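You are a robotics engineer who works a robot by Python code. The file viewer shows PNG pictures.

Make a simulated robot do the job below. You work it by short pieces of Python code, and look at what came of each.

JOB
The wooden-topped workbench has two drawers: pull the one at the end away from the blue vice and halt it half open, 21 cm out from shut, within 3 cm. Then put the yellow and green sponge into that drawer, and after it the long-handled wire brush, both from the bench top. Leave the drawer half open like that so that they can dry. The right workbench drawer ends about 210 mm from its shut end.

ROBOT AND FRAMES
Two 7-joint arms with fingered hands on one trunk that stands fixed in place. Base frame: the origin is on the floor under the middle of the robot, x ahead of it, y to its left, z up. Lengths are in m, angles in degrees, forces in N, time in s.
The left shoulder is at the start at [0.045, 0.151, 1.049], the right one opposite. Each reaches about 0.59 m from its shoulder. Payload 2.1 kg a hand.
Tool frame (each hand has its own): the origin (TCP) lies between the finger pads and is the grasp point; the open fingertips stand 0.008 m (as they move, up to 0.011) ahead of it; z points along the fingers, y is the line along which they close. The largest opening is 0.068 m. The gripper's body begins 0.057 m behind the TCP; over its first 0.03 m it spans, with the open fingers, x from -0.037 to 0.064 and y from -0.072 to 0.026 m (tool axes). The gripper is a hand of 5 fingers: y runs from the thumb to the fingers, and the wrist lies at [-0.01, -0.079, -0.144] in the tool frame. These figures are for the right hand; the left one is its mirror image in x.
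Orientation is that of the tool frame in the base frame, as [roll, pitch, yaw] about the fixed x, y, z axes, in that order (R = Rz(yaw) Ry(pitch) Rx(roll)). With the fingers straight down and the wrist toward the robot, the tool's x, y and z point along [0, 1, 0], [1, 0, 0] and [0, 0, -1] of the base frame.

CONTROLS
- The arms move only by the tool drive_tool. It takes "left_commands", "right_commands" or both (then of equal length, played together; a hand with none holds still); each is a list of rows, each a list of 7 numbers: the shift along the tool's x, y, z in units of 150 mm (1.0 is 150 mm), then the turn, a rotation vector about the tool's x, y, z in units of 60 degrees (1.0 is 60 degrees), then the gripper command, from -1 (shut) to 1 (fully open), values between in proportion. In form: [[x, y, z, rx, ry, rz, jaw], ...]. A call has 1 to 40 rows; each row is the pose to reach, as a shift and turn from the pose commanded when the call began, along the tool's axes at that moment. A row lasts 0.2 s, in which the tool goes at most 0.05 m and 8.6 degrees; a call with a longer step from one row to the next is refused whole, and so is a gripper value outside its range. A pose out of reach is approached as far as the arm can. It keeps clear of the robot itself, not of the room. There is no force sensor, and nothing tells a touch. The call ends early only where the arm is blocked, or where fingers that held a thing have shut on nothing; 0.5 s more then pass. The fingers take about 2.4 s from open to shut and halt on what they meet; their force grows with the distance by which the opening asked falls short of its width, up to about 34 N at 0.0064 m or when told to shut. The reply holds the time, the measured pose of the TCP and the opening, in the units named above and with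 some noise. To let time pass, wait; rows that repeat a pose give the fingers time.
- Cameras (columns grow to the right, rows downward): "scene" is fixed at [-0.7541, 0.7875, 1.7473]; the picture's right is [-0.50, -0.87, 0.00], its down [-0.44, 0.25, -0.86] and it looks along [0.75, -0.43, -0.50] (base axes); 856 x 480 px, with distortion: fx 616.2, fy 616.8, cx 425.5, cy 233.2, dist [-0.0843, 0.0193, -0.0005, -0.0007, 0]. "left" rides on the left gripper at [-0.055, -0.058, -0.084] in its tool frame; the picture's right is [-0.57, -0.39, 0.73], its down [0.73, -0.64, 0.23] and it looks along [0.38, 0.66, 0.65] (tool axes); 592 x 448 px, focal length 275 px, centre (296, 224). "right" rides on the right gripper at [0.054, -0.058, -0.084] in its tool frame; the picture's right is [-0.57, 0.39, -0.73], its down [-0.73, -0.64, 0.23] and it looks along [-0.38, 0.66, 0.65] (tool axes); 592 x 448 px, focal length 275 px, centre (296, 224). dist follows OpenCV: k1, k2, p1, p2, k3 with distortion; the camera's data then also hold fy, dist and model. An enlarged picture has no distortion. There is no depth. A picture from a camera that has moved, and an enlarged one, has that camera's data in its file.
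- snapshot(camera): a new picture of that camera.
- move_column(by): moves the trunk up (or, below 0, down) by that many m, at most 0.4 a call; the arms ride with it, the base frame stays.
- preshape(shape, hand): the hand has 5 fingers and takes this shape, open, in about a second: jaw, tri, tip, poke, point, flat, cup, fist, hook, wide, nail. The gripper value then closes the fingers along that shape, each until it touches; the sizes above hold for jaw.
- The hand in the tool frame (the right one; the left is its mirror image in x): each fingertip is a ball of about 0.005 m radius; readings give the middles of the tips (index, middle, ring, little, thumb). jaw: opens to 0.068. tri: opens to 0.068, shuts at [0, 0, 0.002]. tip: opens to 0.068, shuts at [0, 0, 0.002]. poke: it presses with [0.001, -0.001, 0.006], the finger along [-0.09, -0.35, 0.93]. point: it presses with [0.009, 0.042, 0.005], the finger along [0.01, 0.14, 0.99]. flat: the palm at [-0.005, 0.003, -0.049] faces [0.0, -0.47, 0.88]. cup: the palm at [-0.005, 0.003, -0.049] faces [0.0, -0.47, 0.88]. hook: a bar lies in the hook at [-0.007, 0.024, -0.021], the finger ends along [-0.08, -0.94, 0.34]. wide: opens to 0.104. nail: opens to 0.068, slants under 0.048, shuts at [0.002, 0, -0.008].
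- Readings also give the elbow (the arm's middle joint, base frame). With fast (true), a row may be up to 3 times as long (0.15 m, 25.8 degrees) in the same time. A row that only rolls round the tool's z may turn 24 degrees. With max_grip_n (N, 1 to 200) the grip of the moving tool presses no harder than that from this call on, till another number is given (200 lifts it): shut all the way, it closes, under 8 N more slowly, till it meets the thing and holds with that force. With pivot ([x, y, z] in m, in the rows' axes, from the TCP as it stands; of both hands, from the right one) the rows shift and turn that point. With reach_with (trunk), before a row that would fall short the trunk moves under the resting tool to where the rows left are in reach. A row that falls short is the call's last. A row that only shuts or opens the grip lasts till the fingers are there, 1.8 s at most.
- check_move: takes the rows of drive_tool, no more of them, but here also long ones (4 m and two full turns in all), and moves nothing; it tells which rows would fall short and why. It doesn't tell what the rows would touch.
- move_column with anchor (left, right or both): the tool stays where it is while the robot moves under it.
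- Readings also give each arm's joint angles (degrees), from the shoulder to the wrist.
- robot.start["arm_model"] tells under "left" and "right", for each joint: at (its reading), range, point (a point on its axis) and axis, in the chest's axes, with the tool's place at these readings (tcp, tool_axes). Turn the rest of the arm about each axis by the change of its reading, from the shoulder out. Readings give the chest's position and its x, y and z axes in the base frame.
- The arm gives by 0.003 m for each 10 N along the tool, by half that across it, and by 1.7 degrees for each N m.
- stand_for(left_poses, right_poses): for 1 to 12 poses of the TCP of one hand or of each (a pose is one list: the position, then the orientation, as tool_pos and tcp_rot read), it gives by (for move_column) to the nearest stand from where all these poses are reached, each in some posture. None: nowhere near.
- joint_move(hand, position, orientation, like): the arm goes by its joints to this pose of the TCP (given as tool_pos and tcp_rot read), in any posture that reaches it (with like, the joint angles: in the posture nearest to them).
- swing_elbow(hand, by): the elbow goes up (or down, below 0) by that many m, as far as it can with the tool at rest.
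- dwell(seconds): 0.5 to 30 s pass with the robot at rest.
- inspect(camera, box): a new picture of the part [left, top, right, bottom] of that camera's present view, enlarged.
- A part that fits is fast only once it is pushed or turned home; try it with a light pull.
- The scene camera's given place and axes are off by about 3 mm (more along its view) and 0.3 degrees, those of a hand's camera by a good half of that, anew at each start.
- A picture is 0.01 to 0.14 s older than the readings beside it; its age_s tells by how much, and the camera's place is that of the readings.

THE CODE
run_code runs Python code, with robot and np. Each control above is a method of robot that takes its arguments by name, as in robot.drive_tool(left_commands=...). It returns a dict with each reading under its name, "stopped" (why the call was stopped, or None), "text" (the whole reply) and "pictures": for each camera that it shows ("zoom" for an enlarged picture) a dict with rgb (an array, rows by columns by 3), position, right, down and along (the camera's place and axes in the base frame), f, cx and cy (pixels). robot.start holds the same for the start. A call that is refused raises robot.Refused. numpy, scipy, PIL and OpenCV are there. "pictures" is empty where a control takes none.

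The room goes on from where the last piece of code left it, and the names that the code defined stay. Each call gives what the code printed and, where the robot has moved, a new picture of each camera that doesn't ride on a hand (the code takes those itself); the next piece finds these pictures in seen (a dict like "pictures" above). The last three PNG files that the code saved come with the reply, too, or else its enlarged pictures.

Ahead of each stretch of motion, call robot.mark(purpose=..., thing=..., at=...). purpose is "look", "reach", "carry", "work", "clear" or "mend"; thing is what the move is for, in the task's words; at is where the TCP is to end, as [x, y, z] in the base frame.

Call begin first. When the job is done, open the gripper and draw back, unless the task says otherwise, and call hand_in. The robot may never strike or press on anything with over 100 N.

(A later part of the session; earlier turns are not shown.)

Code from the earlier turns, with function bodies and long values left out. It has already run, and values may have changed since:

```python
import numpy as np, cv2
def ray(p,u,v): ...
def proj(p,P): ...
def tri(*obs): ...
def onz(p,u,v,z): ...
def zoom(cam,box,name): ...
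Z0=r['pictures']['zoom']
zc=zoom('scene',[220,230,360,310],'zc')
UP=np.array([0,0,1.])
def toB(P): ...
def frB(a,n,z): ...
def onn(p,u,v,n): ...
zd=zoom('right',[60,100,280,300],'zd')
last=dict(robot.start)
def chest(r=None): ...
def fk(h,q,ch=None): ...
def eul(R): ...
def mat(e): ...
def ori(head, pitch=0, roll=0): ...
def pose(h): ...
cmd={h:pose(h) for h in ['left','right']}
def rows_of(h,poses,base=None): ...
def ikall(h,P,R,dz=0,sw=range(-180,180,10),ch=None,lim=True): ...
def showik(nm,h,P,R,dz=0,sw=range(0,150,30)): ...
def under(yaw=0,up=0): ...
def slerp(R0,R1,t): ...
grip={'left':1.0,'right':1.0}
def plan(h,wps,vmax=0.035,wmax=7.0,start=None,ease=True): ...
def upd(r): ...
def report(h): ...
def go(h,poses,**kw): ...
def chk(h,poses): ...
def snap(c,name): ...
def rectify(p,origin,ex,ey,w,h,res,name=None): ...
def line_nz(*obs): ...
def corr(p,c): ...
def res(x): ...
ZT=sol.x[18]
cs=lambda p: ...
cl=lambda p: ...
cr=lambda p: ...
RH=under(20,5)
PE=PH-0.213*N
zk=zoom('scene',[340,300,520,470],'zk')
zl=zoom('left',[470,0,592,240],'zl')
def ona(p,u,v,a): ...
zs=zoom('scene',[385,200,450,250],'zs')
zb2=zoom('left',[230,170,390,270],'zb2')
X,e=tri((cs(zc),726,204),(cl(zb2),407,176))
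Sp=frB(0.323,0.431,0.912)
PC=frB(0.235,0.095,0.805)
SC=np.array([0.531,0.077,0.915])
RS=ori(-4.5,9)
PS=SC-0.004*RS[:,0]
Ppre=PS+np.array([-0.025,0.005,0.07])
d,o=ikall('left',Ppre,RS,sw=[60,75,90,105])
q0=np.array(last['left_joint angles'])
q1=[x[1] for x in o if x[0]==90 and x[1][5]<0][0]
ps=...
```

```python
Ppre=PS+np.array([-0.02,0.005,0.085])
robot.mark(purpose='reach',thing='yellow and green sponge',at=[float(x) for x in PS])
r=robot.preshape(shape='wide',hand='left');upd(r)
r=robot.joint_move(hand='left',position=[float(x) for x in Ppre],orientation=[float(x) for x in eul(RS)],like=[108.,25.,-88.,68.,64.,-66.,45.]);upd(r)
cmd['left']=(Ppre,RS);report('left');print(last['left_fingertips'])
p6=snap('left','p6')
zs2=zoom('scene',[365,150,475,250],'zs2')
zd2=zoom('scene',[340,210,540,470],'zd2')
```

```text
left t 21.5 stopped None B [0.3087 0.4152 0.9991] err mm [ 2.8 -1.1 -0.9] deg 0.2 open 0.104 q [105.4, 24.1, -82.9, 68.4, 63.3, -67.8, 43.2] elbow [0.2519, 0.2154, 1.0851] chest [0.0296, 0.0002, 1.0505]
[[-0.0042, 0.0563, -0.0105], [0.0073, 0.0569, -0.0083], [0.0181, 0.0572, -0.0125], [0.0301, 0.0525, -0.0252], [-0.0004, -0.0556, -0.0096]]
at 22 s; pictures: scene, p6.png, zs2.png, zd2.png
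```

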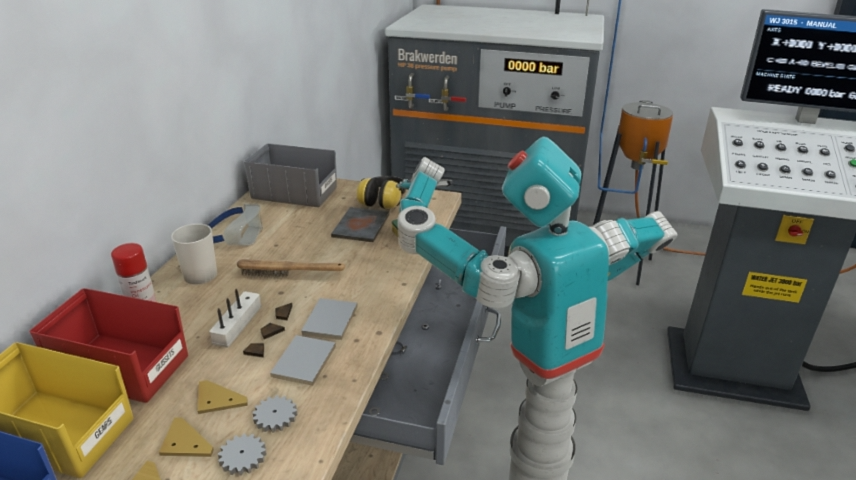

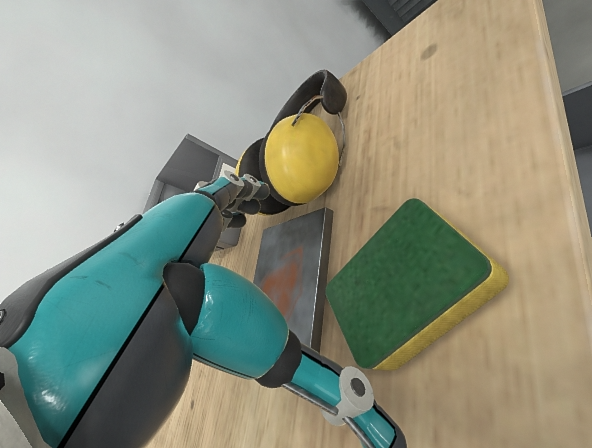

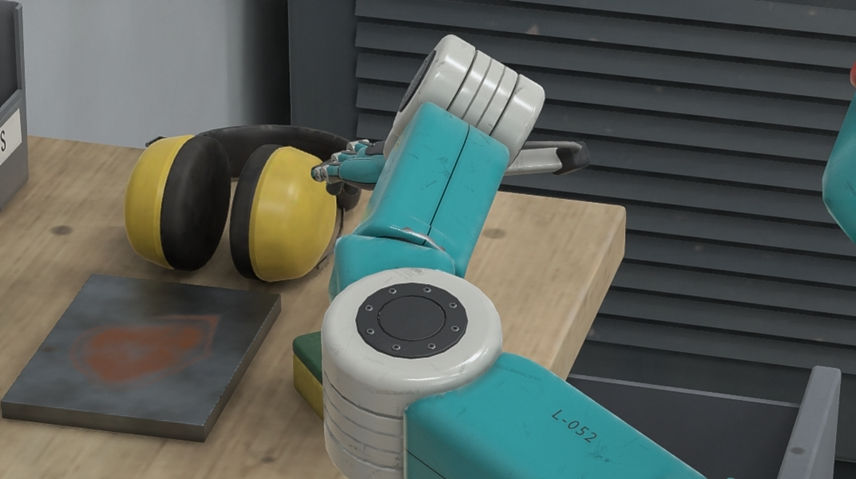

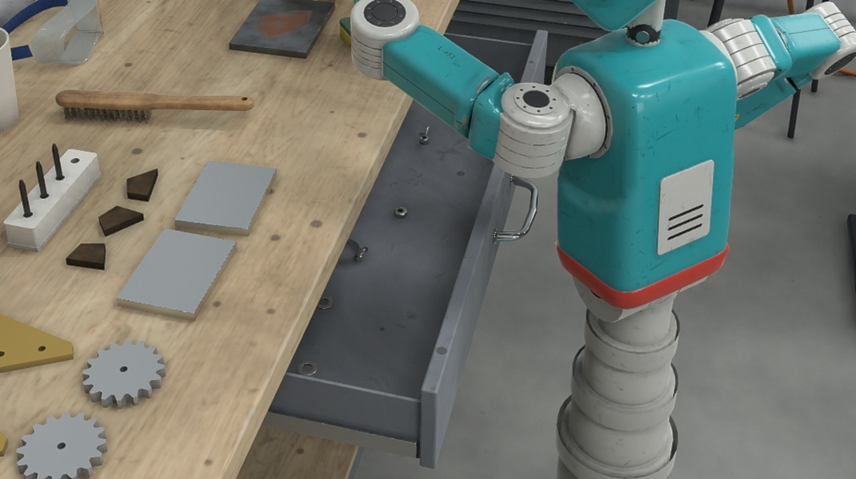

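```python
print([onz(cl(p6),u,v,0.9305)[:2].tolist() for u,v in [(414,195),(496,268),(362,374),(324,287)]])
print('bottom near',[onz(cl(p6),u,v,ZT)[:2].tolist() for u,v in [(505,288),(398,367)]])
Pl,Rl=pose('left')
print('cam px',proj(cs(zs2),p6['position']),'wrist px',proj(cs(zs2),Pl+Rl@[0.01,-0.079,-0.144]),'elbow',proj(cs(zs2),last['left_elbow']),'px/m',zs2['f']/np.linalg.norm(p6['position']-zs2['position']))
print('cam px start',proj(cs(Z0),p0left['position']))
X,e=tri((cs(zd2),424,138),(cl(zl),505,128));print('wingnut',toB(X),e)
print('edge',[toB(onz(cl(p6),u,v,ZT))[:2].tolist() for u,v in [(535,10),(560,130),(585,250)]])
for a,hd in [(0.33,-45),(0.30,-45),(0.33,-50),(0.35,-45)]:
    R=ori(hd,9);P=frB(a,0.284,0.763)
    showik(f'{a} {hd}','left',P,R,sw=[60,75,90])
    chk('left',[(PS,RS,1),(PS+[0,0,.04],RS,1),(P+[0,0,.19],R,1),(P+[0,0,.1],R,1),(P,R,1)])
```

```text
[[0.5572, 0.0288], [0.4953, 0.0343], [0.5032, 0.1245], [0.5668, 0.1186]]
bottom near [[0.4986, 0.0409], [0.5059, 0.1196]]
cam px [554.14014316 166.30452208] wrist px [475.66010904 109.6666053 ] elbow [421.29923627 382.48665942] px/m 1884.3168980946177
cam px start [541.86462936 154.1172931 ]
wingnut [0.2895 0.3465 0.7566] [0.0004, 0.0004]
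edge [[0.5062, 0.3509], [0.4087, 0.3502], [0.3411, 0.3496]]
0.33 -45 wrist dist 0.375
    60 [58, 15, -67, 69, 48, -40, 5] [0.222, 0.182, 0.922] 38
    75 [66, 17, -82, 69, -127, 33, -166] [0.234, 0.188, 0.944] 6
    75 [66, 17, -82, 69, 53, -33, 14] [0.234, 0.188, 0.944] 40
    90 [75, 17, -97, 69, -124, 26, -155] [0.246, 0.188, 0.967] 17
    90 [75, 17, -97, 69, 56, -26, 25] [0.246, 0.188, 0.967] 40
5 rows: every row is in reach
0.3 -45 wrist dist 0.351
    60 [54, 22, -65, 82, -136, 43, -171] [0.207, 0.211, 0.914] 1
    60 [54, 22, -65, 82, 44, -43, 9] [0.207, 0.211, 0.914] 45
    75 [64, 25, -81, 82, -133, 36, -160] [0.222, 0.219, 0.939] 12
    75 [64, 25, -81, 82, 47, -36, 20] [0.222, 0.219, 0.939] 48
    90 [74, 25, -97, 82, -133, 28, -147] [0.237, 0.219, 0.966] 25
    90 [74, 25, -97, 82, 47, -28, 33] [0.237, 0.219, 0.966] 48
5 rows: every row is in reach
0.33 -50 wrist dist 0.379
    60 [59, 14, -67, 66, 57, -40, -6] [0.224, 0.18, 0.924] 37
    75 [67, 16, -82, 66, 63, -32, 1] [0.235, 0.187, 0.945] 39
    90 [75, 17, -97, 66, 70, -24, 8] [0.246, 0.187, 0.967] 40
5 rows: every row is in reach
0.35 -45 wrist dist 0.391
    60 [61, 9, -68, 59, 53, -38, 1] [0.23, 0.159, 0.93] 32
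    75 [68, 10, -83, 59, -121, 31, -172] [0.24, 0.164, 0.948] 0
    75 [68, 10, -83, 59, 59, -31, 8] [0.24, 0.164, 0.948] 33
    90 [75, 10, -97, 59, -114, 25, -164] [0.249, 0.164, 0.967] 8
    90 [75, 10, -97, 59, 66, -25, 16] [0.249, 0.164, 0.967] 33
5 rows: every row is in reach
at 22 s; pictures: scene
```

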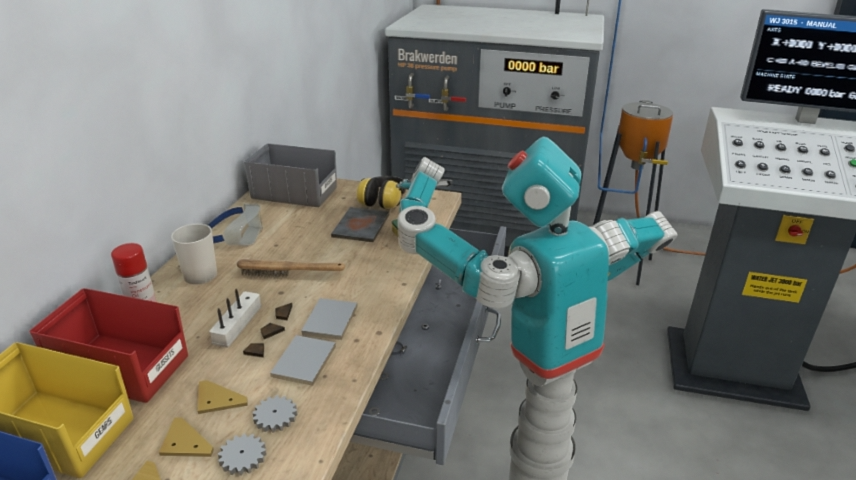

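```python
SC=np.array([0.5315,0.0768,0.9160])
PS=SC+0.005*RS[:,0]
ps=plan('left',[(PS+[-0.003,0,0.038],RS,0.85),(PS,RS,0.65)],vmax=0.02)
if chk('left',ps):
    robot.mark(purpose='reach',thing='yellow and green sponge',at=[float(x) for x in PS])
    r=go('left',ps+[(PS,RS,-1.0)],max_grip_n=10)
    print(last['left_fingertips'])
    p7=snap('left','p7')
```

```text
7 rows: every row is in reach
left t 28.0 stopped None B [0.3207 0.4356 0.9156] err mm [ 2.5  1.6 -0.4] deg 0.2 open 0.0247 q [93.8, 21.1, -84.7, 59.8, 56.5, -55.4, 42.6] elbow [0.255, 0.2039, 1.0398] chest [0.0292, 0.0, 1.0506]
[[-0.0049, 0.0003, 0.0025], [0.0061, -0.001, 0.0031], [0.0177, 0.0014, 0.0008], [0.0296, 0.0393, -0.0143], [-0.003, -0.0365, 0.001]]
at 28 s; pictures: scene, p7.png
```

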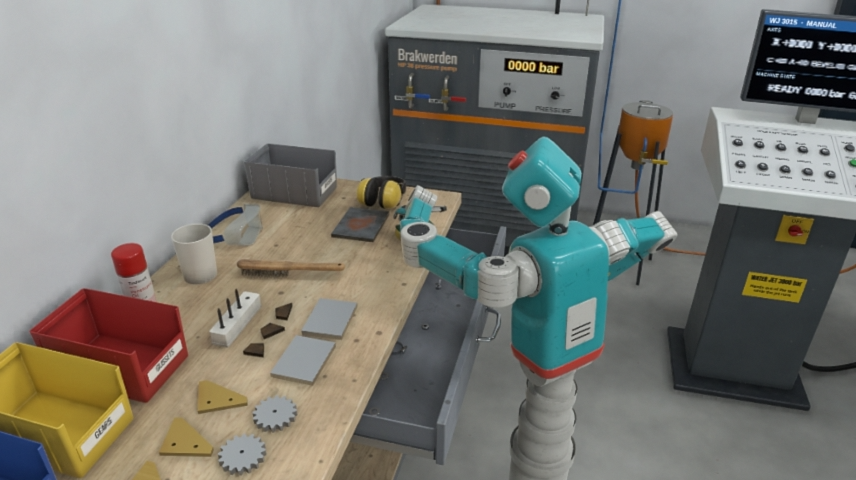

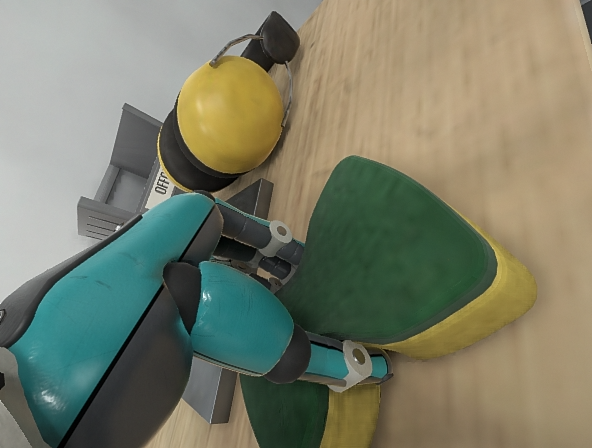

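```python
Pl,Rl=pose('left')
print([(Rl.T@(onz(cl(p7),u,v,0.9305)-Pl)).round(4).tolist() for u,v in [(350,155),(430,190),(497,265),(400,342),(325,440),(245,400)]])
print([(Rl.T@(onz(cl(p7),u,v,ZT)-Pl)).round(4).tolist() for u,v in [(537,292),(430,360),(378,420)]])
RP=ori(-45,9)
Pab=frB(0.345,0.292,0.945)
grip['left']=-1.0
ps=plan('left',[(PS+[-0.004,0,0.035],RS,-1),(frB(0.33,0.36,0.965),ori(-25,9),-1),(Pab,RP,-1)],vmax=0.022,wmax=6)
if chk('left',ps+[(frB(0.345,0.292,0.86),RP,-1),(frB(0.345,0.292,0.76),RP,-1)]):
    robot.mark(purpose='carry',thing='yellow and green sponge',at=[float(x) for x in frB(0.345,0.292,0.765)])
    r=go('left',ps)
    print(last['left_fingertips'])
    p8=snap('left','p8')
    zs3=zoom('scene',[400,180,520,290],'zs3')
```

```text
[[-0.0479, 0.0137, -0.0129], [-0.055, -0.0216, -0.0183], [-0.0521, -0.0444, -0.0219], [-0.0268, -0.0442, -0.0219], [0.0045, -0.0508, -0.023], [0.0377, -0.0269, -0.0193]]
[[-0.0513, -0.0472, 0.0108], [-0.0162, -0.0455, 0.011], [0.0113, -0.0505, 0.0102]]
13 rows: every row is in reach
left t 31.3 stopped None B [0.3439 0.2922 0.9448] err mm [-1.1  0.2 -0.2] deg 0.3 open 0.0273 q [94.8, 20.2, -80.0, 80.4, 73.7, -54.5, 18.2] elbow [0.2599, 0.2032, 1.0475] chest [0.0301, 0.0001, 1.0506]
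[[-0.0053, -0.0021, 0.0017], [0.0073, -0.0024, 0.0038], [0.0177, 0.0014, 0.0008], [0.0296, 0.0393, -0.0143], [-0.0022, -0.039, 0.0014]]
at 31 s; pictures: scene, p8.png, zs3.png
```

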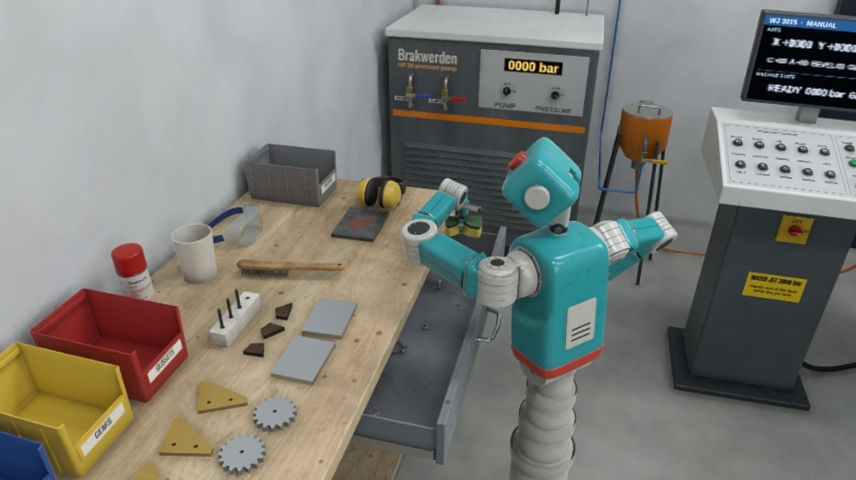

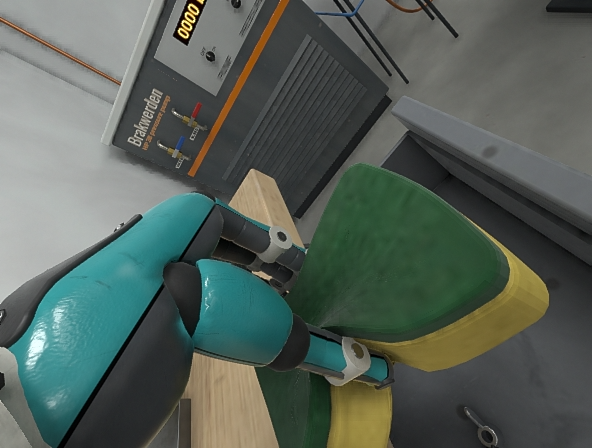

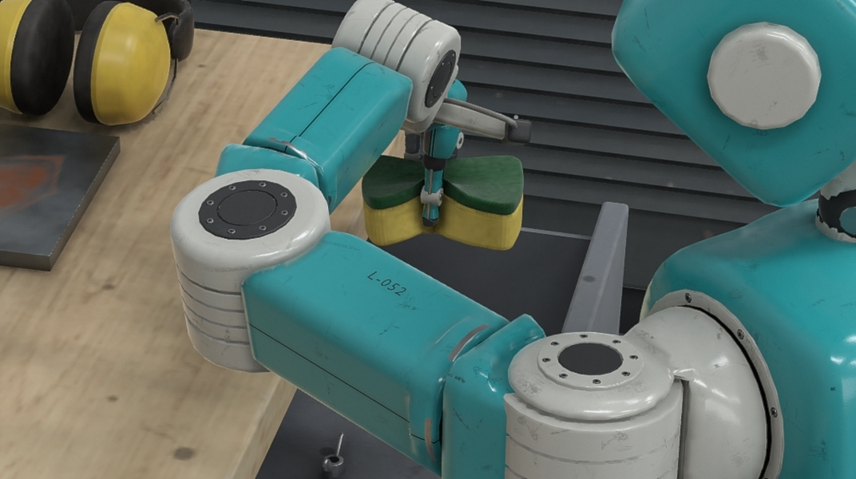

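```python
Pl,Rl=pose('left')
print('thumb px',proj(cs(zs3),Pl+Rl@np.array(last['left_fingertips'][4])))
print('sponge far end',toB(ona(cs(zs3),364,210,0.30)),'near',toB(ona(cs(zs3),523,200,0.31)),'bottom',toB(ona(cs(zs3),505,250,0.295)),toB(ona(cs(zs3),378,246,0.295)))
print('camera',toB(p8['position']),toB(ona(cs(zs3),532,132,0.27)))
print('wrist',toB(Pl+Rl@[0.01,-0.079,-0.144]),toB(ona(cs(zs3),334,42,0.24)),toB(ona(cs(zs3),461,45,0.25)))
print('front inner top',line_nz((cs(zs3),585,255),(cl(p8),490,178)),'outer',line_nz((cs(zs3),624,270),(cl(p8),500,144)))
X,e=tri((cs(zs3),590,279),(cl(p8),490,152));print('spot',toB(X),e)
X,e=tri((cs(zs3),334,462),(cl(p8),487,436));print('wingnut',toB(X),e)
print('washer',toB(onz(cs(zk),272,312,0.745)))
```

```text
thumb px [433.58868672 216.90155843]
sponge far end [0.3    0.3323 0.9388] near [0.31   0.2365 0.955 ] bottom [0.295  0.2433 0.9274] [0.295  0.3218 0.9178]
camera [0.2744 0.239  1.0187] [0.27   0.2276 1.0231]
wrist [0.2433 0.3029 1.0746] [0.24  0.339 1.08 ] [0.25   0.2678 1.0829]
front inner top [0.2131 0.8452] outer [0.1888 0.8256]
spot [0.3912 0.2027 0.8575] [0.0003, 0.0003]
wingnut [0.2962 0.3468 0.7514] [0.0002, 0.0002]
washer [-0.1936  0.3691  0.745 ]
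at 31 s; pictures: none, as the robot has not moved
```

```python
Pdn=frB(0.345,0.290,0.766)
ps=plan('left',[(Pdn,RP,-1)],vmax=0.02)
if chk('left',ps):
    robot.mark(purpose='carry',thing='yellow and green sponge',at=[float(x) for x in Pdn])
    r=go('left',ps)
    print(last['left_fingertips'])
    p9=snap('left','p9')
    zs4=zoom('scene',[390,200,520,310],'zs4')
```

```text
11 rows: every row is in reach
left t 33.9 stopped None B [0.3449 0.2906 0.7682] err mm [-0.1  0.6  2.2] deg 0.3 open 0.0273 q [71.6, 13.4, -88.6, 62.3, 61.1, -29.5, 12.4] elbow [0.2451, 0.1755, 0.9568] chest [0.0292, -0.0012, 1.0514]
[[-0.0053, -0.0021, 0.0017], [0.0073, -0.0024, 0.0038], [0.0177, 0.0014, 0.0008], [0.0296, 0.0393, -0.0143], [-0.0022, -0.039, 0.0014]]
at 34 s; pictures: scene, p9.png, zs4.png
```

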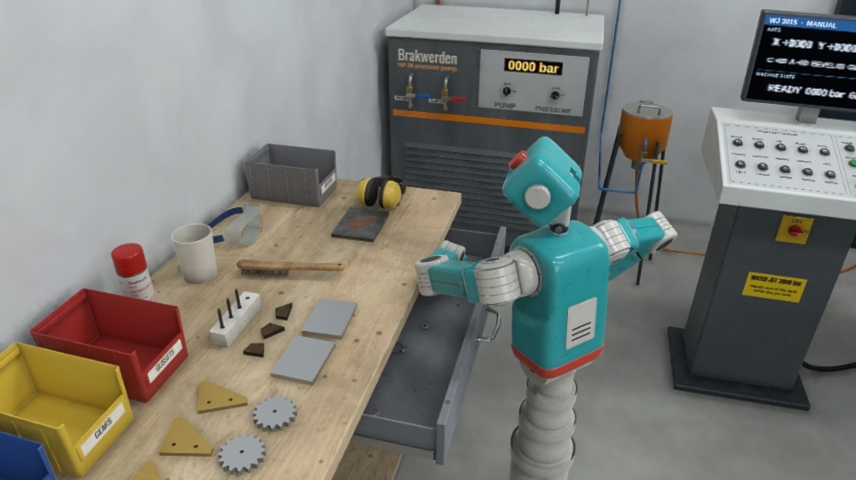

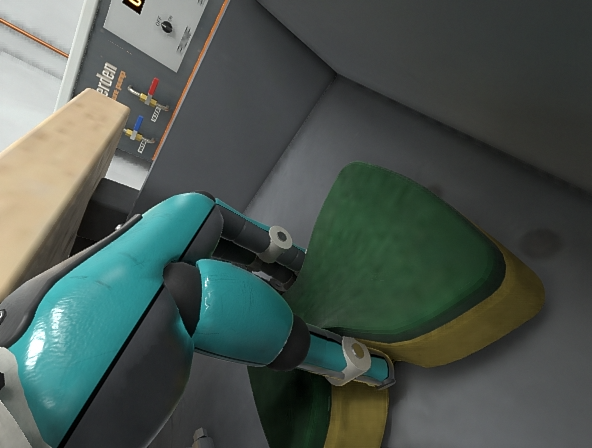

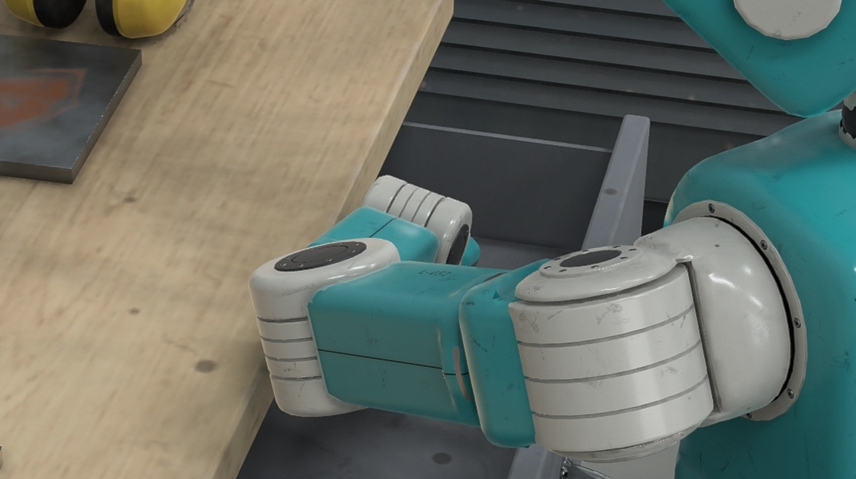

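```python
E0=frB(0.0635,0.524,0.930);U=frB(-0.224,0.9746,0)
up_=[(frB(0.338,0.290,0.86),RP,1),(frB(0.33,0.290,0.94),RP,1)]
for s,t,pit in [(0.10,30,0),(0.11,35,0),(0.12,35,0),(0.12,40,0),(0.12,42,-6),(0.13,42,0),(0.13,45,0),(0.14,50,0),(0.15,55,0),(0.15,50,0)]:
    R=ori(-32.1,pit,t);P=E0+s*U
    d,o=ikall('left',P,R,sw=[45,90])
    print(s,t,pit,round(d,3),[(x[0],x[1].astype(int).tolist()) for x in o if abs(x[1][4])<140]);
    chk('left',up_+[(frB(0.2,0.42,1.0),slerp(RP,R,.5),0),(P-0.06*R[:,2],R,0),(P,R,0),(P+[0,0,0.03],R,0)])
zc2=zoom('scene',[228,235,352,305],'zc2')
```

```text
0.1 30 0 0.409 [(45, [75, 51, -29, 43, -116, 63, 115]), (45, [75, 51, -29, 43, 64, -63, -65]), (90, [98, 59, -91, 43, -76, 47, 117]), (90, [98, 59, -91, 43, 104, -47, -63])]
6 rows: every row is in reach
0.11 35 0 0.408 [(45, [73, 51, -28, 44, -119, 59, 113]), (45, [73, 51, -28, 44, 61, -59, -67]), (90, [97, 59, -90, 44, -79, 42, 116]), (90, [97, 59, -90, 44, 101, -42, -64])]
6 rows: every row is in reach
0.12 35 0 0.418 [(45, [80, 48, -34, 32, -115, 57, 106]), (45, [80, 48, -34, 32, 65, -57, -74]), (90, [97, 54, -90, 32, -72, 44, 107]), (90, [97, 54, -90, 32, 108, -44, -73])]
6 rows: every row is in reach
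0.12 40 0 0.408 [(45, [71, 51, -27, 45, -121, 55, 111]), (45, [71, 51, -27, 45, 59, -55, -69]), (90, [95, 59, -89, 45, -82, 38, 115]), (90, [95, 59, -89, 45, 98, -38, -65])]
6 rows: every row is in reach
0.12 42 -6 0.408 [(45, [74, 49, -29, 44, -127, 57, 111]), (45, [74, 49, -29, 44, 53, -57, -69]), (90, [96, 57, -90, 44, -90, 41, 118]), (90, [96, 57, -90, 44, 90, -41, -62])]
6 rows: every row is in reach
0.13 42 0 0.413 [(45, [75, 49, -30, 38, -119, 51, 106]), (45, [75, 49, -30, 38, 61, -51, -74]), (90, [95, 57, -89, 38, -79, 37, 109]), (90, [95, 57, -89, 38, 101, -37, -71])]
6 rows: every row is in reach
0.13 45 0 0.408 [(45, [70, 50, -26, 44, -122, 50, 108]), (45, [70, 50, -26, 44, 58, -50, -72]), (90, [93, 59, -88, 44, -85, 33, 114]), (90, [93, 59, -88, 44, 95, -33, -66])]
6 rows: every row is in reach
0.14 50 0 0.409 [(45, [69, 50, -26, 43, -123, 45, 105]), (45, [69, 50, -26, 43, 57, -45, -75]), (90, [91, 59, -86, 43, -87, 28, 113]), (90, [91, 59, -86, 43, 93, -28, -67])]
6 rows: every row is in reach
0.15 55 0 0.411 [(45, [69, 49, -26, 41, -123, 39, 101]), (45, [69, 49, -26, 41, 57, -39, -79]), (90, [89, 57, -85, 41, -88, 24, 109]), (90, [89, 57, -85, 41, 92, -24, -71])]
6 rows: every row is in reach
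0.15 50 0 0.419 [(45, [77, 47, -32, 30, -117, 42, 96]), (45, [77, 47, -32, 30, 63, -42, -84]), (90, [92, 53, -87, 30, -75, 30, 98]), (90, [92, 53, -87, 30, 105, -30, -82])]
6 rows: every row is in reach
at 34 s; pictures: scene, zc2.png
```

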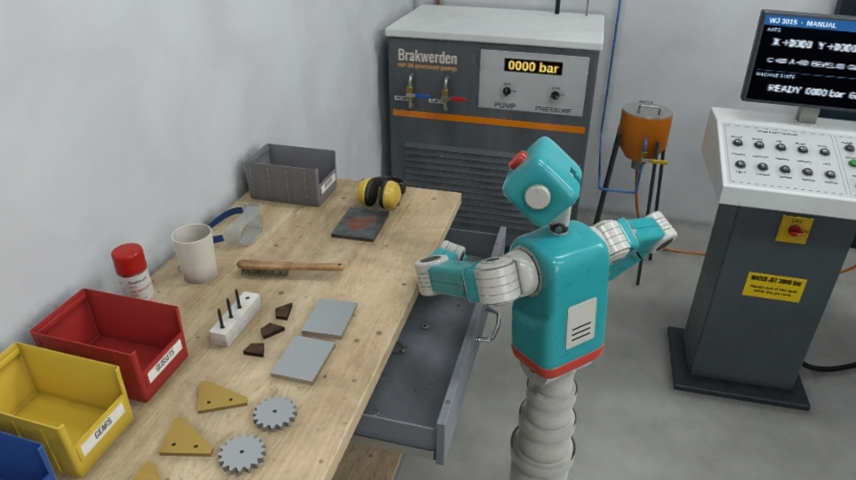

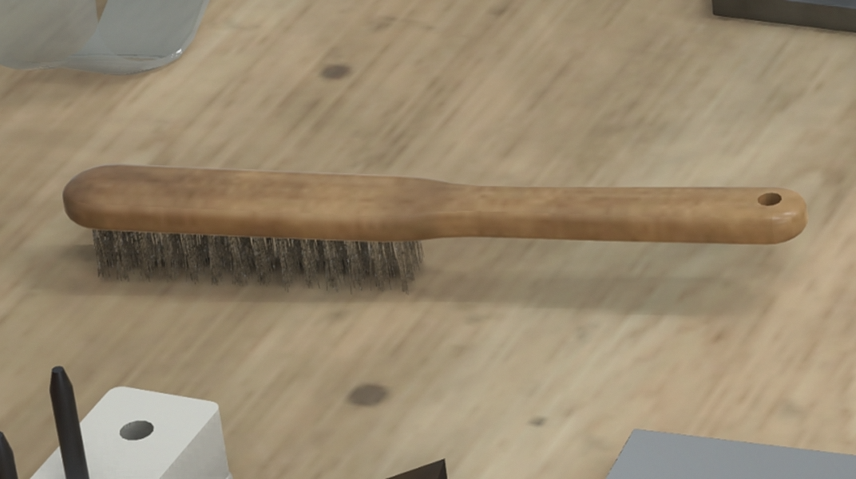

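```python
RB=ori(-32.1,0,37);PB=E0+0.121*U+0.001*UP
PBpre=PB-0.045*RB[:,2]+0.012*UP
grip['left']=1.0
Pup=frB(0.334,0.290,0.925)
ps1=[(Pdn,RP,1.0)]+plan('left',[(frB(0.336,0.290,0.785),RP,1),(Pup,RP,0.8),(frB(0.27,0.36,0.985),slerp(RP,RB,.25),0.5),(PBpre,RB,0.31)],vmax=0.03)
for P,R,g in ps1: print(toB(P),toB(P+R@[-0.058,-0.063,-0.089])[1:],toB(P+R@[0.01,-0.079,-0.144])[1:],round(g,2))
if chk('left',ps1+[(PB,RB,0)]):
    k=[i for i,p in enumerate(ps1) if p[0][2]>0.90][0]+1
    robot.mark(purpose='clear',thing='yellow and green sponge',at=[float(x) for x in ps1[k-1][0]])
    r=go('left',ps1[:k])
    p10=snap('left','p10')
    rest=ps1[k:]
```

```text
[0.345 0.29  0.766] [0.232 0.844] [0.3    0.8959] 1.0
[0.339 0.29  0.776] [0.232 0.854] [0.3    0.9058] 1.0
[0.3356 0.29   0.7986] [0.2321 0.8767] [0.3002 0.9284] 0.98
[0.335  0.2899 0.8277] [0.2327 0.906 ] [0.3011 0.9572] 0.94
[0.3346 0.2898 0.8568] [0.2332 0.9352] [0.302 0.986] 0.9
[0.3344 0.2897 0.8858] [0.2334 0.9643] [0.3023 1.015 ] 0.86
[0.3342 0.2898 0.9149] [0.2327 0.9932] [0.3012 1.0444] 0.82
[0.3288 0.2956 0.942 ] [0.2352 1.0194] [0.3018 1.0729] 0.74
[0.3141 0.3117 0.9611] [0.2475 1.0372] [0.3118 1.0933] 0.66
[0.2969 0.3305 0.975 ] [0.2624 1.0496] [0.3242 1.1083] 0.6
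[0.2783 0.3509 0.9838] [0.2785 1.0565] [0.3373 1.1181] 0.53
[0.2588 0.3724 0.985 ] [0.2949 1.0551] [0.35   1.1201] 0.49
[0.2393 0.3939 0.985 ] [0.3117 1.0523] [0.3631 1.1204] 0.47
[0.2199 0.4155 0.9849] [0.3291 1.0494] [0.3768 1.1201] 0.45
[0.2004 0.4372 0.9848] [0.347  1.0464] [0.3911 1.1195] 0.44
[0.1811 0.4588 0.9846] [0.3652 1.0433] [0.4059 1.1184] 0.42
[0.1617 0.4805 0.9842] [0.3838 1.04  ] [0.4212 1.117 ] 0.4
[0.1424 0.5023 0.9838] [0.4027 1.0366] [0.4367 1.1152] 0.39
[0.1231 0.524  0.9832] [0.4218 1.033 ] [0.4526 1.1131] 0.37
[0.1039 0.5458 0.9824] [0.4411 1.0291] [0.4687 1.1106] 0.36
[0.0846 0.5675 0.9815] [0.4606 1.0251] [0.4849 1.1077] 0.34
[0.0654 0.5893 0.9805] [0.4803 1.0207] [0.5013 1.1044] 0.33
[0.0501 0.6068 0.9795] [0.4961 1.017 ] [0.5146 1.1015] 0.32
[0.0424 0.6155 0.9789] [0.5041 1.0151] [0.5212 1.1   ] 0.31
25 rows: every row is in reach
left t 36.4 stopped None B [0.3325 0.2889 0.9161] err mm [-1.7 -0.9  1.2] deg 0.3 open 0.0952 q [90.5, 23.3, -81.8, 85.8, 69.1, -51.4, 21.2] elbow [0.2523, 0.2139, 1.0287] chest [0.03, -0.0012, 1.051]
at 36 s; pictures: scene, p10.png
```

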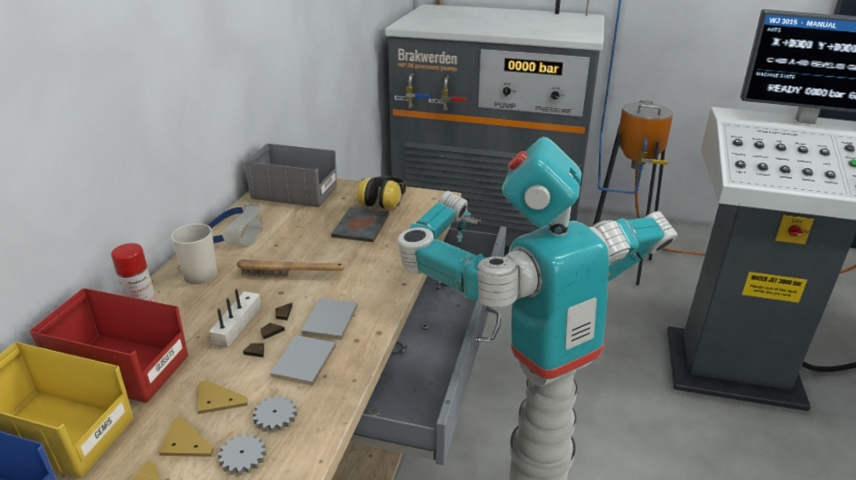

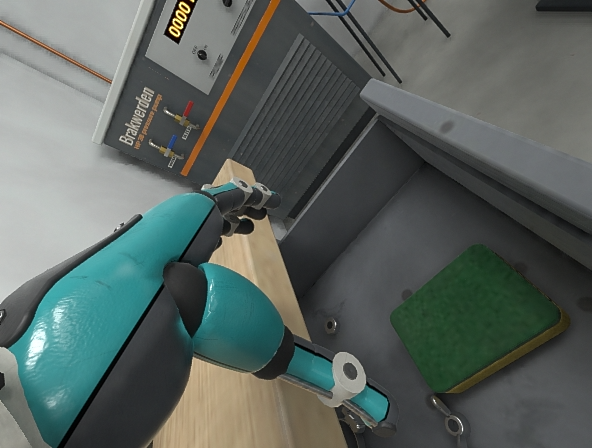

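```python
print('sponge',[toB(onz(cl(p10),u,v,0.779))[:2].tolist() for u,v in [(478,242),(565,318),(437,396),(388,316)]])
robot.mark(purpose='reach',thing='long-handled wire brush',at=[float(x) for x in PB])
r=go('left',rest)
r=robot.preshape(shape='tri',hand='left');upd(r);grip['left']=1.0;report('left');print(last['left_fingertips'])
p11=snap('left','p11')
zc3=zoom('scene',[220,190,380,310],'zc3')
```

```text
sponge [[0.3672, 0.243], [0.3048, 0.2446], [0.3075, 0.3336], [0.3702, 0.3331]]
left t 41.0 stopped None B [0.0426 0.6162 0.9796] err mm [0.2 0.7 0.7] deg 0.1 open 0.0683 q [100.8, 65.5, -81.0, 61.1, 83.3, -51.6, -49.0] elbow [0.1564, 0.3355, 1.0638] chest [0.03, 0.0007, 1.0509]
left t 41.9 stopped None B [0.0426 0.6163 0.9795] err mm [0.1 0.8 0.6] deg 0.1 open 0.0652 q [100.7, 65.5, -80.9, 61.1, 83.3, -51.6, -49.0] elbow [0.1564, 0.3355, 1.0638] chest [0.03, 0.0007, 1.051]
[[-0.0059, 0.0364, 0.0016], [0.0048, 0.039, 0.0031], [0.0171, -0.0048, -0.0343], [0.0227, -0.0062, -0.0371], [0.0005, -0.0394, 0.0011]]
at 42 s; pictures: scene, p11.png, zc3.png
```

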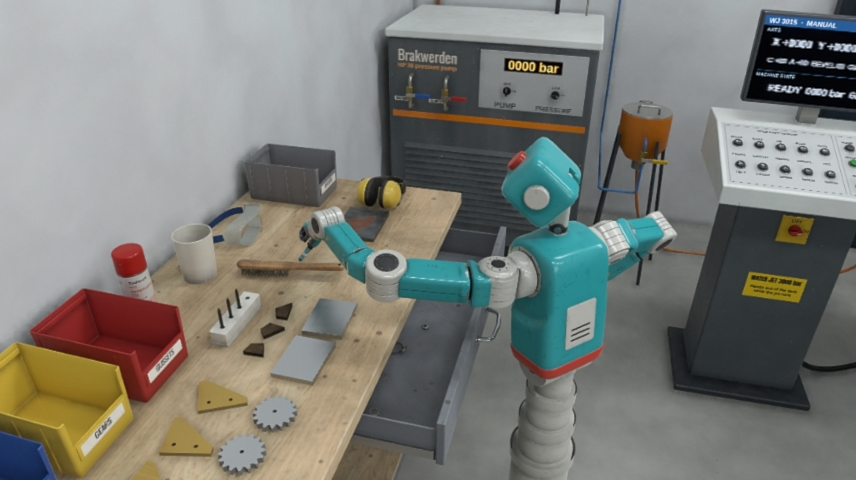

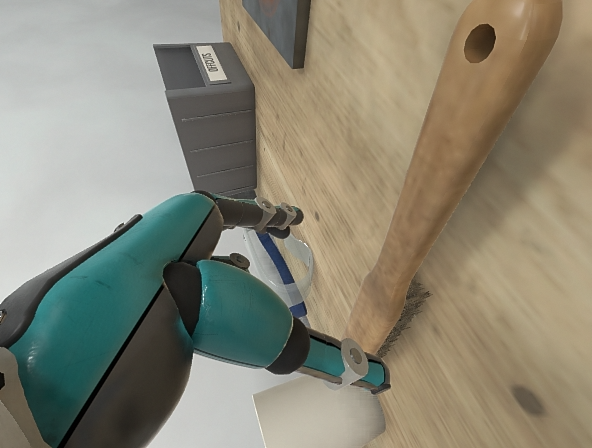

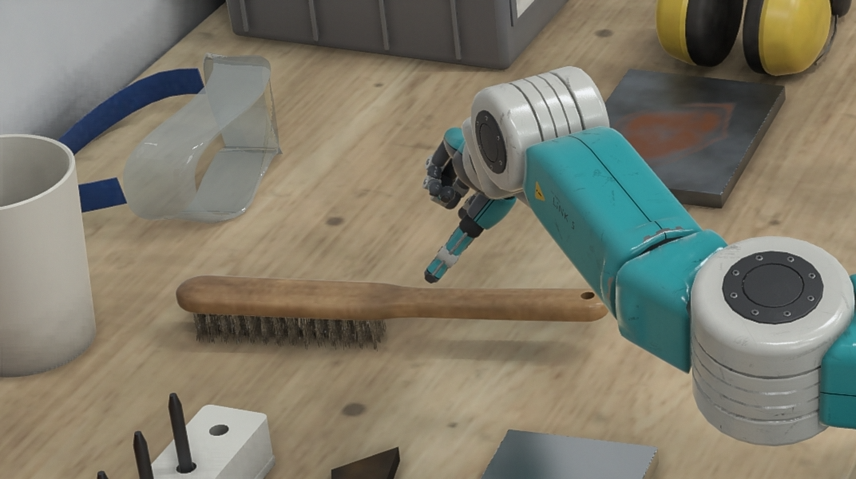

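```python
z11=zoom('left',[320,130,520,380],'z11')
Pl,Rl=pose('left')
print('thumb px',proj(cs(zc3),Pl+Rl@np.array(last['left_fingertips'][4])),proj(cl(p11),Pl+Rl@np.array(last['left_fingertips'][4])))
X,e=tri((cs(zc2),769,199),(cl(p11),479,43));print('hole',toB(X),e)
X,e=tri((cs(zc2),368,395),(cl(p11),528,400));print('knot',toB(X),e)
def plane(p,a,b):
    o,d1=ray(p,*a);_,d2=ray(p,*b);n=np.cross(d1,d2);n/=np.linalg.norm(n);return n,n@o
Y=np.cross(U,UP)
pl=[plane(cs(zc2),(500,185.5),(700,187)),plane(cs(zc2),(500,237),(700,242)),plane(cl(p11),(417,145),(383,248)),plane(cl(p11),(487,156),(427,252))]
for s in [0.04,0.08,0.11,0.12]:
    C=E0+s*U
    L=[(np.array([n@Y,n@UP]),d-n@C) for n,d in pl]
    L=[(m/np.linalg.norm(m),d/np.linalg.norm(m)) for m,d in L]
    c=np.linalg.solve([(L[0][0]+L[1][0])/2,(L[2][0]+L[3][0])/2],[(L[0][1]+L[1][1])/2,(L[2][1]+L[3][1])/2])
    print(s,'centre off (y,z)',c.round(4),'widths',[round(abs(d-m@c)*2,4) for m,d in L],L[0][0].round(2),L[2][0].round(2))
for u,v in [(396,278),(385,293)]: print('s',(onz(cl(p11),u,v,0.931)-E0)@U)
for u,v in [(480,211),(425,209)]: print('s',(onz(cs(zc2),u,v,0.931)-E0)@U)
```

```text
thumb px [433.86960184 269.90080113] [365.4124227  374.57288177]
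hole [0.0588 0.5373 0.9394] [0.0003, 0.0003]
knot [-0.0349  0.6506  0.8976] [0.0003, 0.0003]
0.04 centre off (y,z) [-0.001   0.0016] widths [np.float64(0.0195), np.float64(0.0195), np.float64(0.0214), np.float64(0.0214)] [-0.54 -0.84] [0.75 0.67]
0.08 centre off (y,z) [ 0.0013 -0.0003] widths [np.float64(0.0188), np.float64(0.0188), np.float64(0.0196), np.float64(0.0196)] [-0.54 -0.84] [0.75 0.67]
0.11 centre off (y,z) [ 0.0031 -0.0018] widths [np.float64(0.0184), np.float64(0.0184), np.float64(0.0183), np.float64(0.0183)] [-0.54 -0.84] [0.75 0.67]
0.12 centre off (y,z) [ 0.0036 -0.0023] widths [np.float64(0.0182), np.float64(0.0182), np.float64(0.0178), np.float64(0.0178)] [-0.54 -0.84] [0.75 0.67]
s 0.1179661603425081
s 0.1357341839766718
s 0.1173198081759611
s 0.1371210890751555
at 42 s; pictures: z11.png
```

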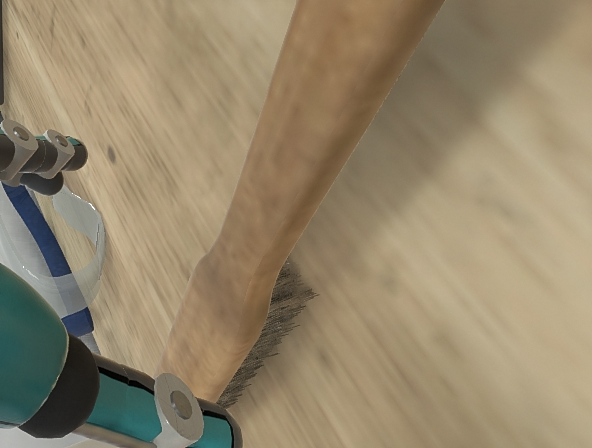

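```python
zc4=zoom('scene',[275,245,335,285],'zc4')
def edges(p,col=None,row=None,lo=0,hi=None):
    im=cv2.GaussianBlur(p['rgb'].astype(float),(0,0),1.0)
    f=(im[...,0]-im[...,1])/im.sum(2)
    v=f[lo:hi,col-4:col+5].mean(1) if col is not None else f[row-1:row+2,lo:hi].mean(0)
    th=(np.median(np.r_[v[:8],v[-8:]])+np.percentile(v,80))/2
    i=np.where(v>th)[0];return lo+i[0]-.5,lo+i[-1]+.5
e1,e2=edges(zc2,col=500,lo=165,hi=260),edges(zc2,col=720,lo=165,hi=265);print(e1,e2)
f1,f2=edges(z11,row=10,lo=260,hi=480),edges(z11,row=225,lo=190,hi=340);print(f1,f2)
pl=[plane(cs(zc2),(500,e1[0]),(720,e2[0])),plane(cs(zc2),(500,e1[1]),(720,e2[1])),plane(cl(z11),(f1[0],10),(f2[0],225)),plane(cl(z11),(f1[1],10),(f2[1],225))]
for s in [0.02,0.04,0.08,0.11,0.12]:
    C=E0+s*U
    L=[(np.array([n@Y,n@UP]),d-n@C) for n,d in pl]
    L=[(m/np.linalg.norm(m),d/np.linalg.norm(m)) for m,d in L]
    c=np.linalg.solve([(L[0][0]+L[1][0])/2,(L[2][0]+L[3][0])/2],[(L[0][1]+L[1][1])/2,(L[2][1]+L[3][1])/2])
    print(s,'centre off (y,z)',c.round(4),'widths',[float(round(abs(d-m@c)*2,4)) for m,d in L])
for dz in [0,0.1,0.15,0.2]:
  for a in [-0.06,0.0,0.06]:
    R=ori(53,0,37);P=frB(a,0.29,0.777)
    d,o=ikall('left',P,R,dz=dz,sw=[0,30,60,90])
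    print(dz,a,round(d,3))
    for x in o:
        if x[1][5]<0: print('    ',x[0],x[1].astype(int).tolist(),toB(x[2]),x[3])
```

```text
(np.float64(187.5), np.float64(237.5)) (np.float64(187.5), np.float64(243.5))
(np.float64(294.5), np.float64(437.5)) (np.float64(225.5), np.float64(306.5))
0.02 centre off (y,z) [-0.001   0.0016] widths [0.0202, 0.0202, 0.0227, 0.0227]
0.04 centre off (y,z) [-0.0001  0.0007] widths [0.0196, 0.0196, 0.0218, 0.0218]
0.08 centre off (y,z) [ 0.0017 -0.001 ] widths [0.0186, 0.0186, 0.0201, 0.0201]
0.11 centre off (y,z) [ 0.0031 -0.0024] widths [0.0178, 0.0178, 0.0188, 0.0188]
0.12 centre off (y,z) [ 0.0035 -0.0028] widths [0.0176, 0.0176, 0.0184, 0.0184]
0 -0.06 0.201
     0 [-16, 2, -5, 137, -55, -110, 23] [-0.1209  0.0983  0.838 ] 5
0 0.0 0.237
0 0.06 0.282
0.1 -0.06 0.284
     0 [-18, 2, -5, 109, -50, -92, 47] [-0.1237  0.0955  0.94  ] 23
     30 [-11, 25, -25, 109, -30, -109, 66] [-0.1598  0.1683  0.949 ] 6
     90 [40, 49, -97, 109, 24, -111, 120] [-0.1174  0.3041  1.013 ] 4
0.1 0.0 0.311
     0 [-4, 3, -17, 99, -48, -103, 53] [-0.0891  0.1301  0.93  ] 12
     90 [54, 35, -107, 99, 38, -110, 123] [-0.053   0.3104  1.014 ] 5
0.1 0.06 0.346
     0 [9, -1, -24, 84, -47, -108, 58] [-0.0382  0.1513  0.933 ] 7
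     90 [60, 22, -109, 84, 46, -108, 120] [7.000e-04 2.963e-01 1.016e+00] 7
0.15 -0.06 0.329
     0 [-13, 2, -5, 92, -50, -84, 57] [-0.1124  0.1054  0.985 ] 25
     30 [-7, 21, -28, 92, -30, -98, 74] [-0.1421  0.1676  0.993 ] 17
     60 [9, 37, -58, 92, -5, -105, 96] [-0.1393  0.2326  1.012 ] 10
     90 [35, 41, -96, 92, 20, -102, 118] [-0.1039  0.285   1.039 ] 13
0.15 0.0 0.352
     0 [-1, 2, -17, 81, -47, -93, 63] [-0.0757  0.1365  0.979 ] 22
     30 [9, 18, -43, 81, -22, -105, 80] [-0.0912  0.1945  0.988 ] 10
     60 [26, 28, -73, 81, 7, -107, 101] [-0.0785  0.2496  1.01  ] 8
     90 [47, 28, -107, 81, 34, -101, 120] [-0.0417  0.2864  1.04  ] 14
0.15 0.06 0.384
     0 [14, -3, -24, 64, -44, -96, 69] [-0.0219  0.1577  0.986 ] 19
     30 [23, 9, -50, 64, -16, -105, 84] [-0.0297  0.2022  0.994 ] 10
     60 [37, 15, -79, 64, 13, -105, 100] [-0.017   0.2418  1.014 ] 10
     90 [52, 14, -109, 64, 42, -98, 115] [0.012  0.2652 1.041 ] 17
0.2 -0.06 0.376
     0 [-6, 1, -5, 69, -53, -74, 69] [-0.0891  0.1245  1.03  ] 24
     30 [-1, 16, -31, 69, -31, -86, 82] [-0.1117  0.1697  1.035 ] 29
     60 [12, 28, -61, 69, -6, -91, 99] [-0.1082  0.2185  1.048 ] 24
     90 [30, 31, -96, 69, 18, -89, 116] [-0.082   0.2574  1.065 ] 26
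0.2 0.0 0.396
     0 [8, 0, -17, 55, -47, -81, 76] [-0.0467  0.1513  1.031 ] 23
     30 [14, 11, -45, 55, -22, -90, 88] [-0.0559  0.1888  1.036 ] 25
     60 [26, 17, -75, 55, 5, -92, 102] [-0.0474  0.2242  1.049 ] 23
     90 [40, 17, -106, 55, 31, -87, 115] [-0.0226  0.2475  1.066 ] 28
0.2 0.06 0.424
at 42 s; pictures: zc4.png
```

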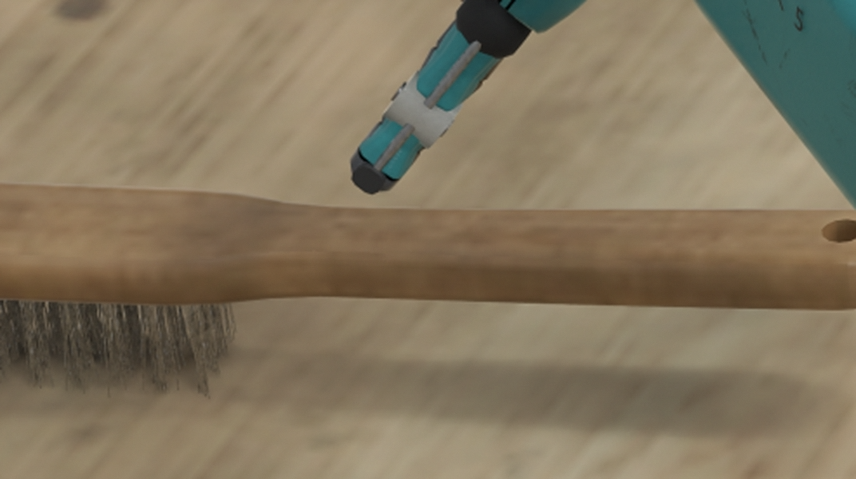

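```python
RB=ori(-33.8,0,33);PB=E0+0.114*U+0.003*Y+0.0*UP
ps=plan('left',[(PB,RB,0.1)],vmax=0.014)
if chk('left',ps+[(PB+0.03*UP,RB,0)]):
    robot.mark(purpose='reach',thing='long-handled wire brush',at=[float(x) for x in PB])
    r=go('left',ps+[(PB,RB,-1.0)],max_grip_n=30)
    print(last['left_fingertips'])
    p12=snap('left','p12')
    zc5=zoom('scene',[228,215,352,305],'zc5')
```

```text
7 rows: every row is in reach
left t 45.9 stopped None B [0.0397 0.6345 0.931 ] err mm [-1.2 -1.3  1. ] deg 0.1 open 0.0106 q [92.5, 56.8, -76.1, 39.6, 96.0, -48.9, -68.3] elbow [0.1853, 0.3212, 1.0453] chest [0.0303, 0.0008, 1.051]
[[-0.0063, 0.0091, 0.0022], [0.0067, 0.0088, 0.0019], [0.0163, -0.0056, -0.0427], [0.0237, -0.0047, -0.0441], [-0.0029, -0.0124, 0.0003]]
at 46 s; pictures: scene, p12.png, zc5.png
```

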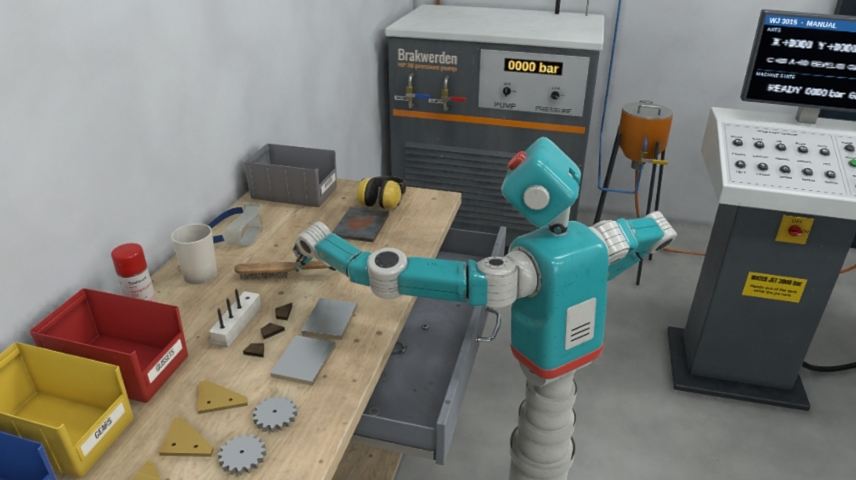

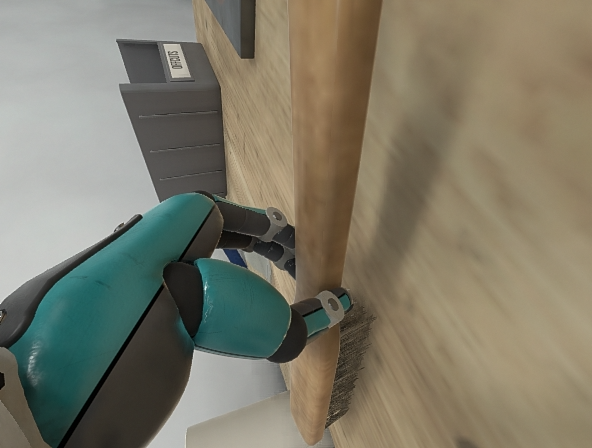

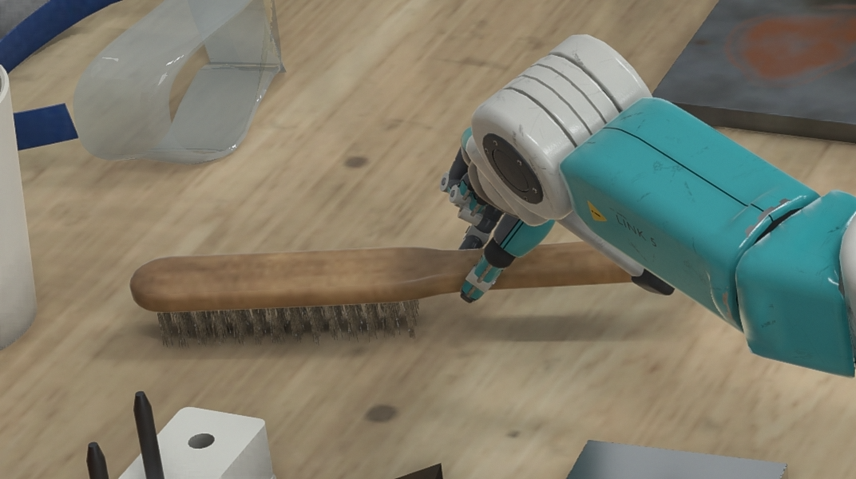

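```python
PL1=PB+0.05*UP-0.02*U
grip['left']=-1.0
ps=plan('left',[(PB+0.025*UP-0.004*U,RB,-1),(PL1,RB,-1)],vmax=0.012)
if chk('left',ps):
    robot.mark(purpose='carry',thing='long-handled wire brush',at=[float(x) for x in PL1])
    r=go('left',ps)
    print(last['left_fingertips'])
    p13=snap('left','p13')
    zc6=zoom('scene',[228,200,372,305],'zc6')
```

```text
7 rows: every row is in reach
left t 47.7 stopped None B [0.0447 0.6157 0.9812] err mm [-0.7 -0.5  1.2] deg 0.3 open 0.0085 q [100.3, 62.5, -77.3, 54.4, 87.9, -56.1, -55.0] elbow [0.166, 0.3343, 1.0636] chest [0.0301, 0.0008, 1.051]
[[-0.0057, 0.0036, 0.0006], [0.0058, 0.0098, 0.0013], [0.0153, -0.0029, -0.0435], [0.0228, -0.0041, -0.0463], [-0.0019, -0.0105, 0.0011]]
at 48 s; pictures: scene, p13.png, zc6.png
```

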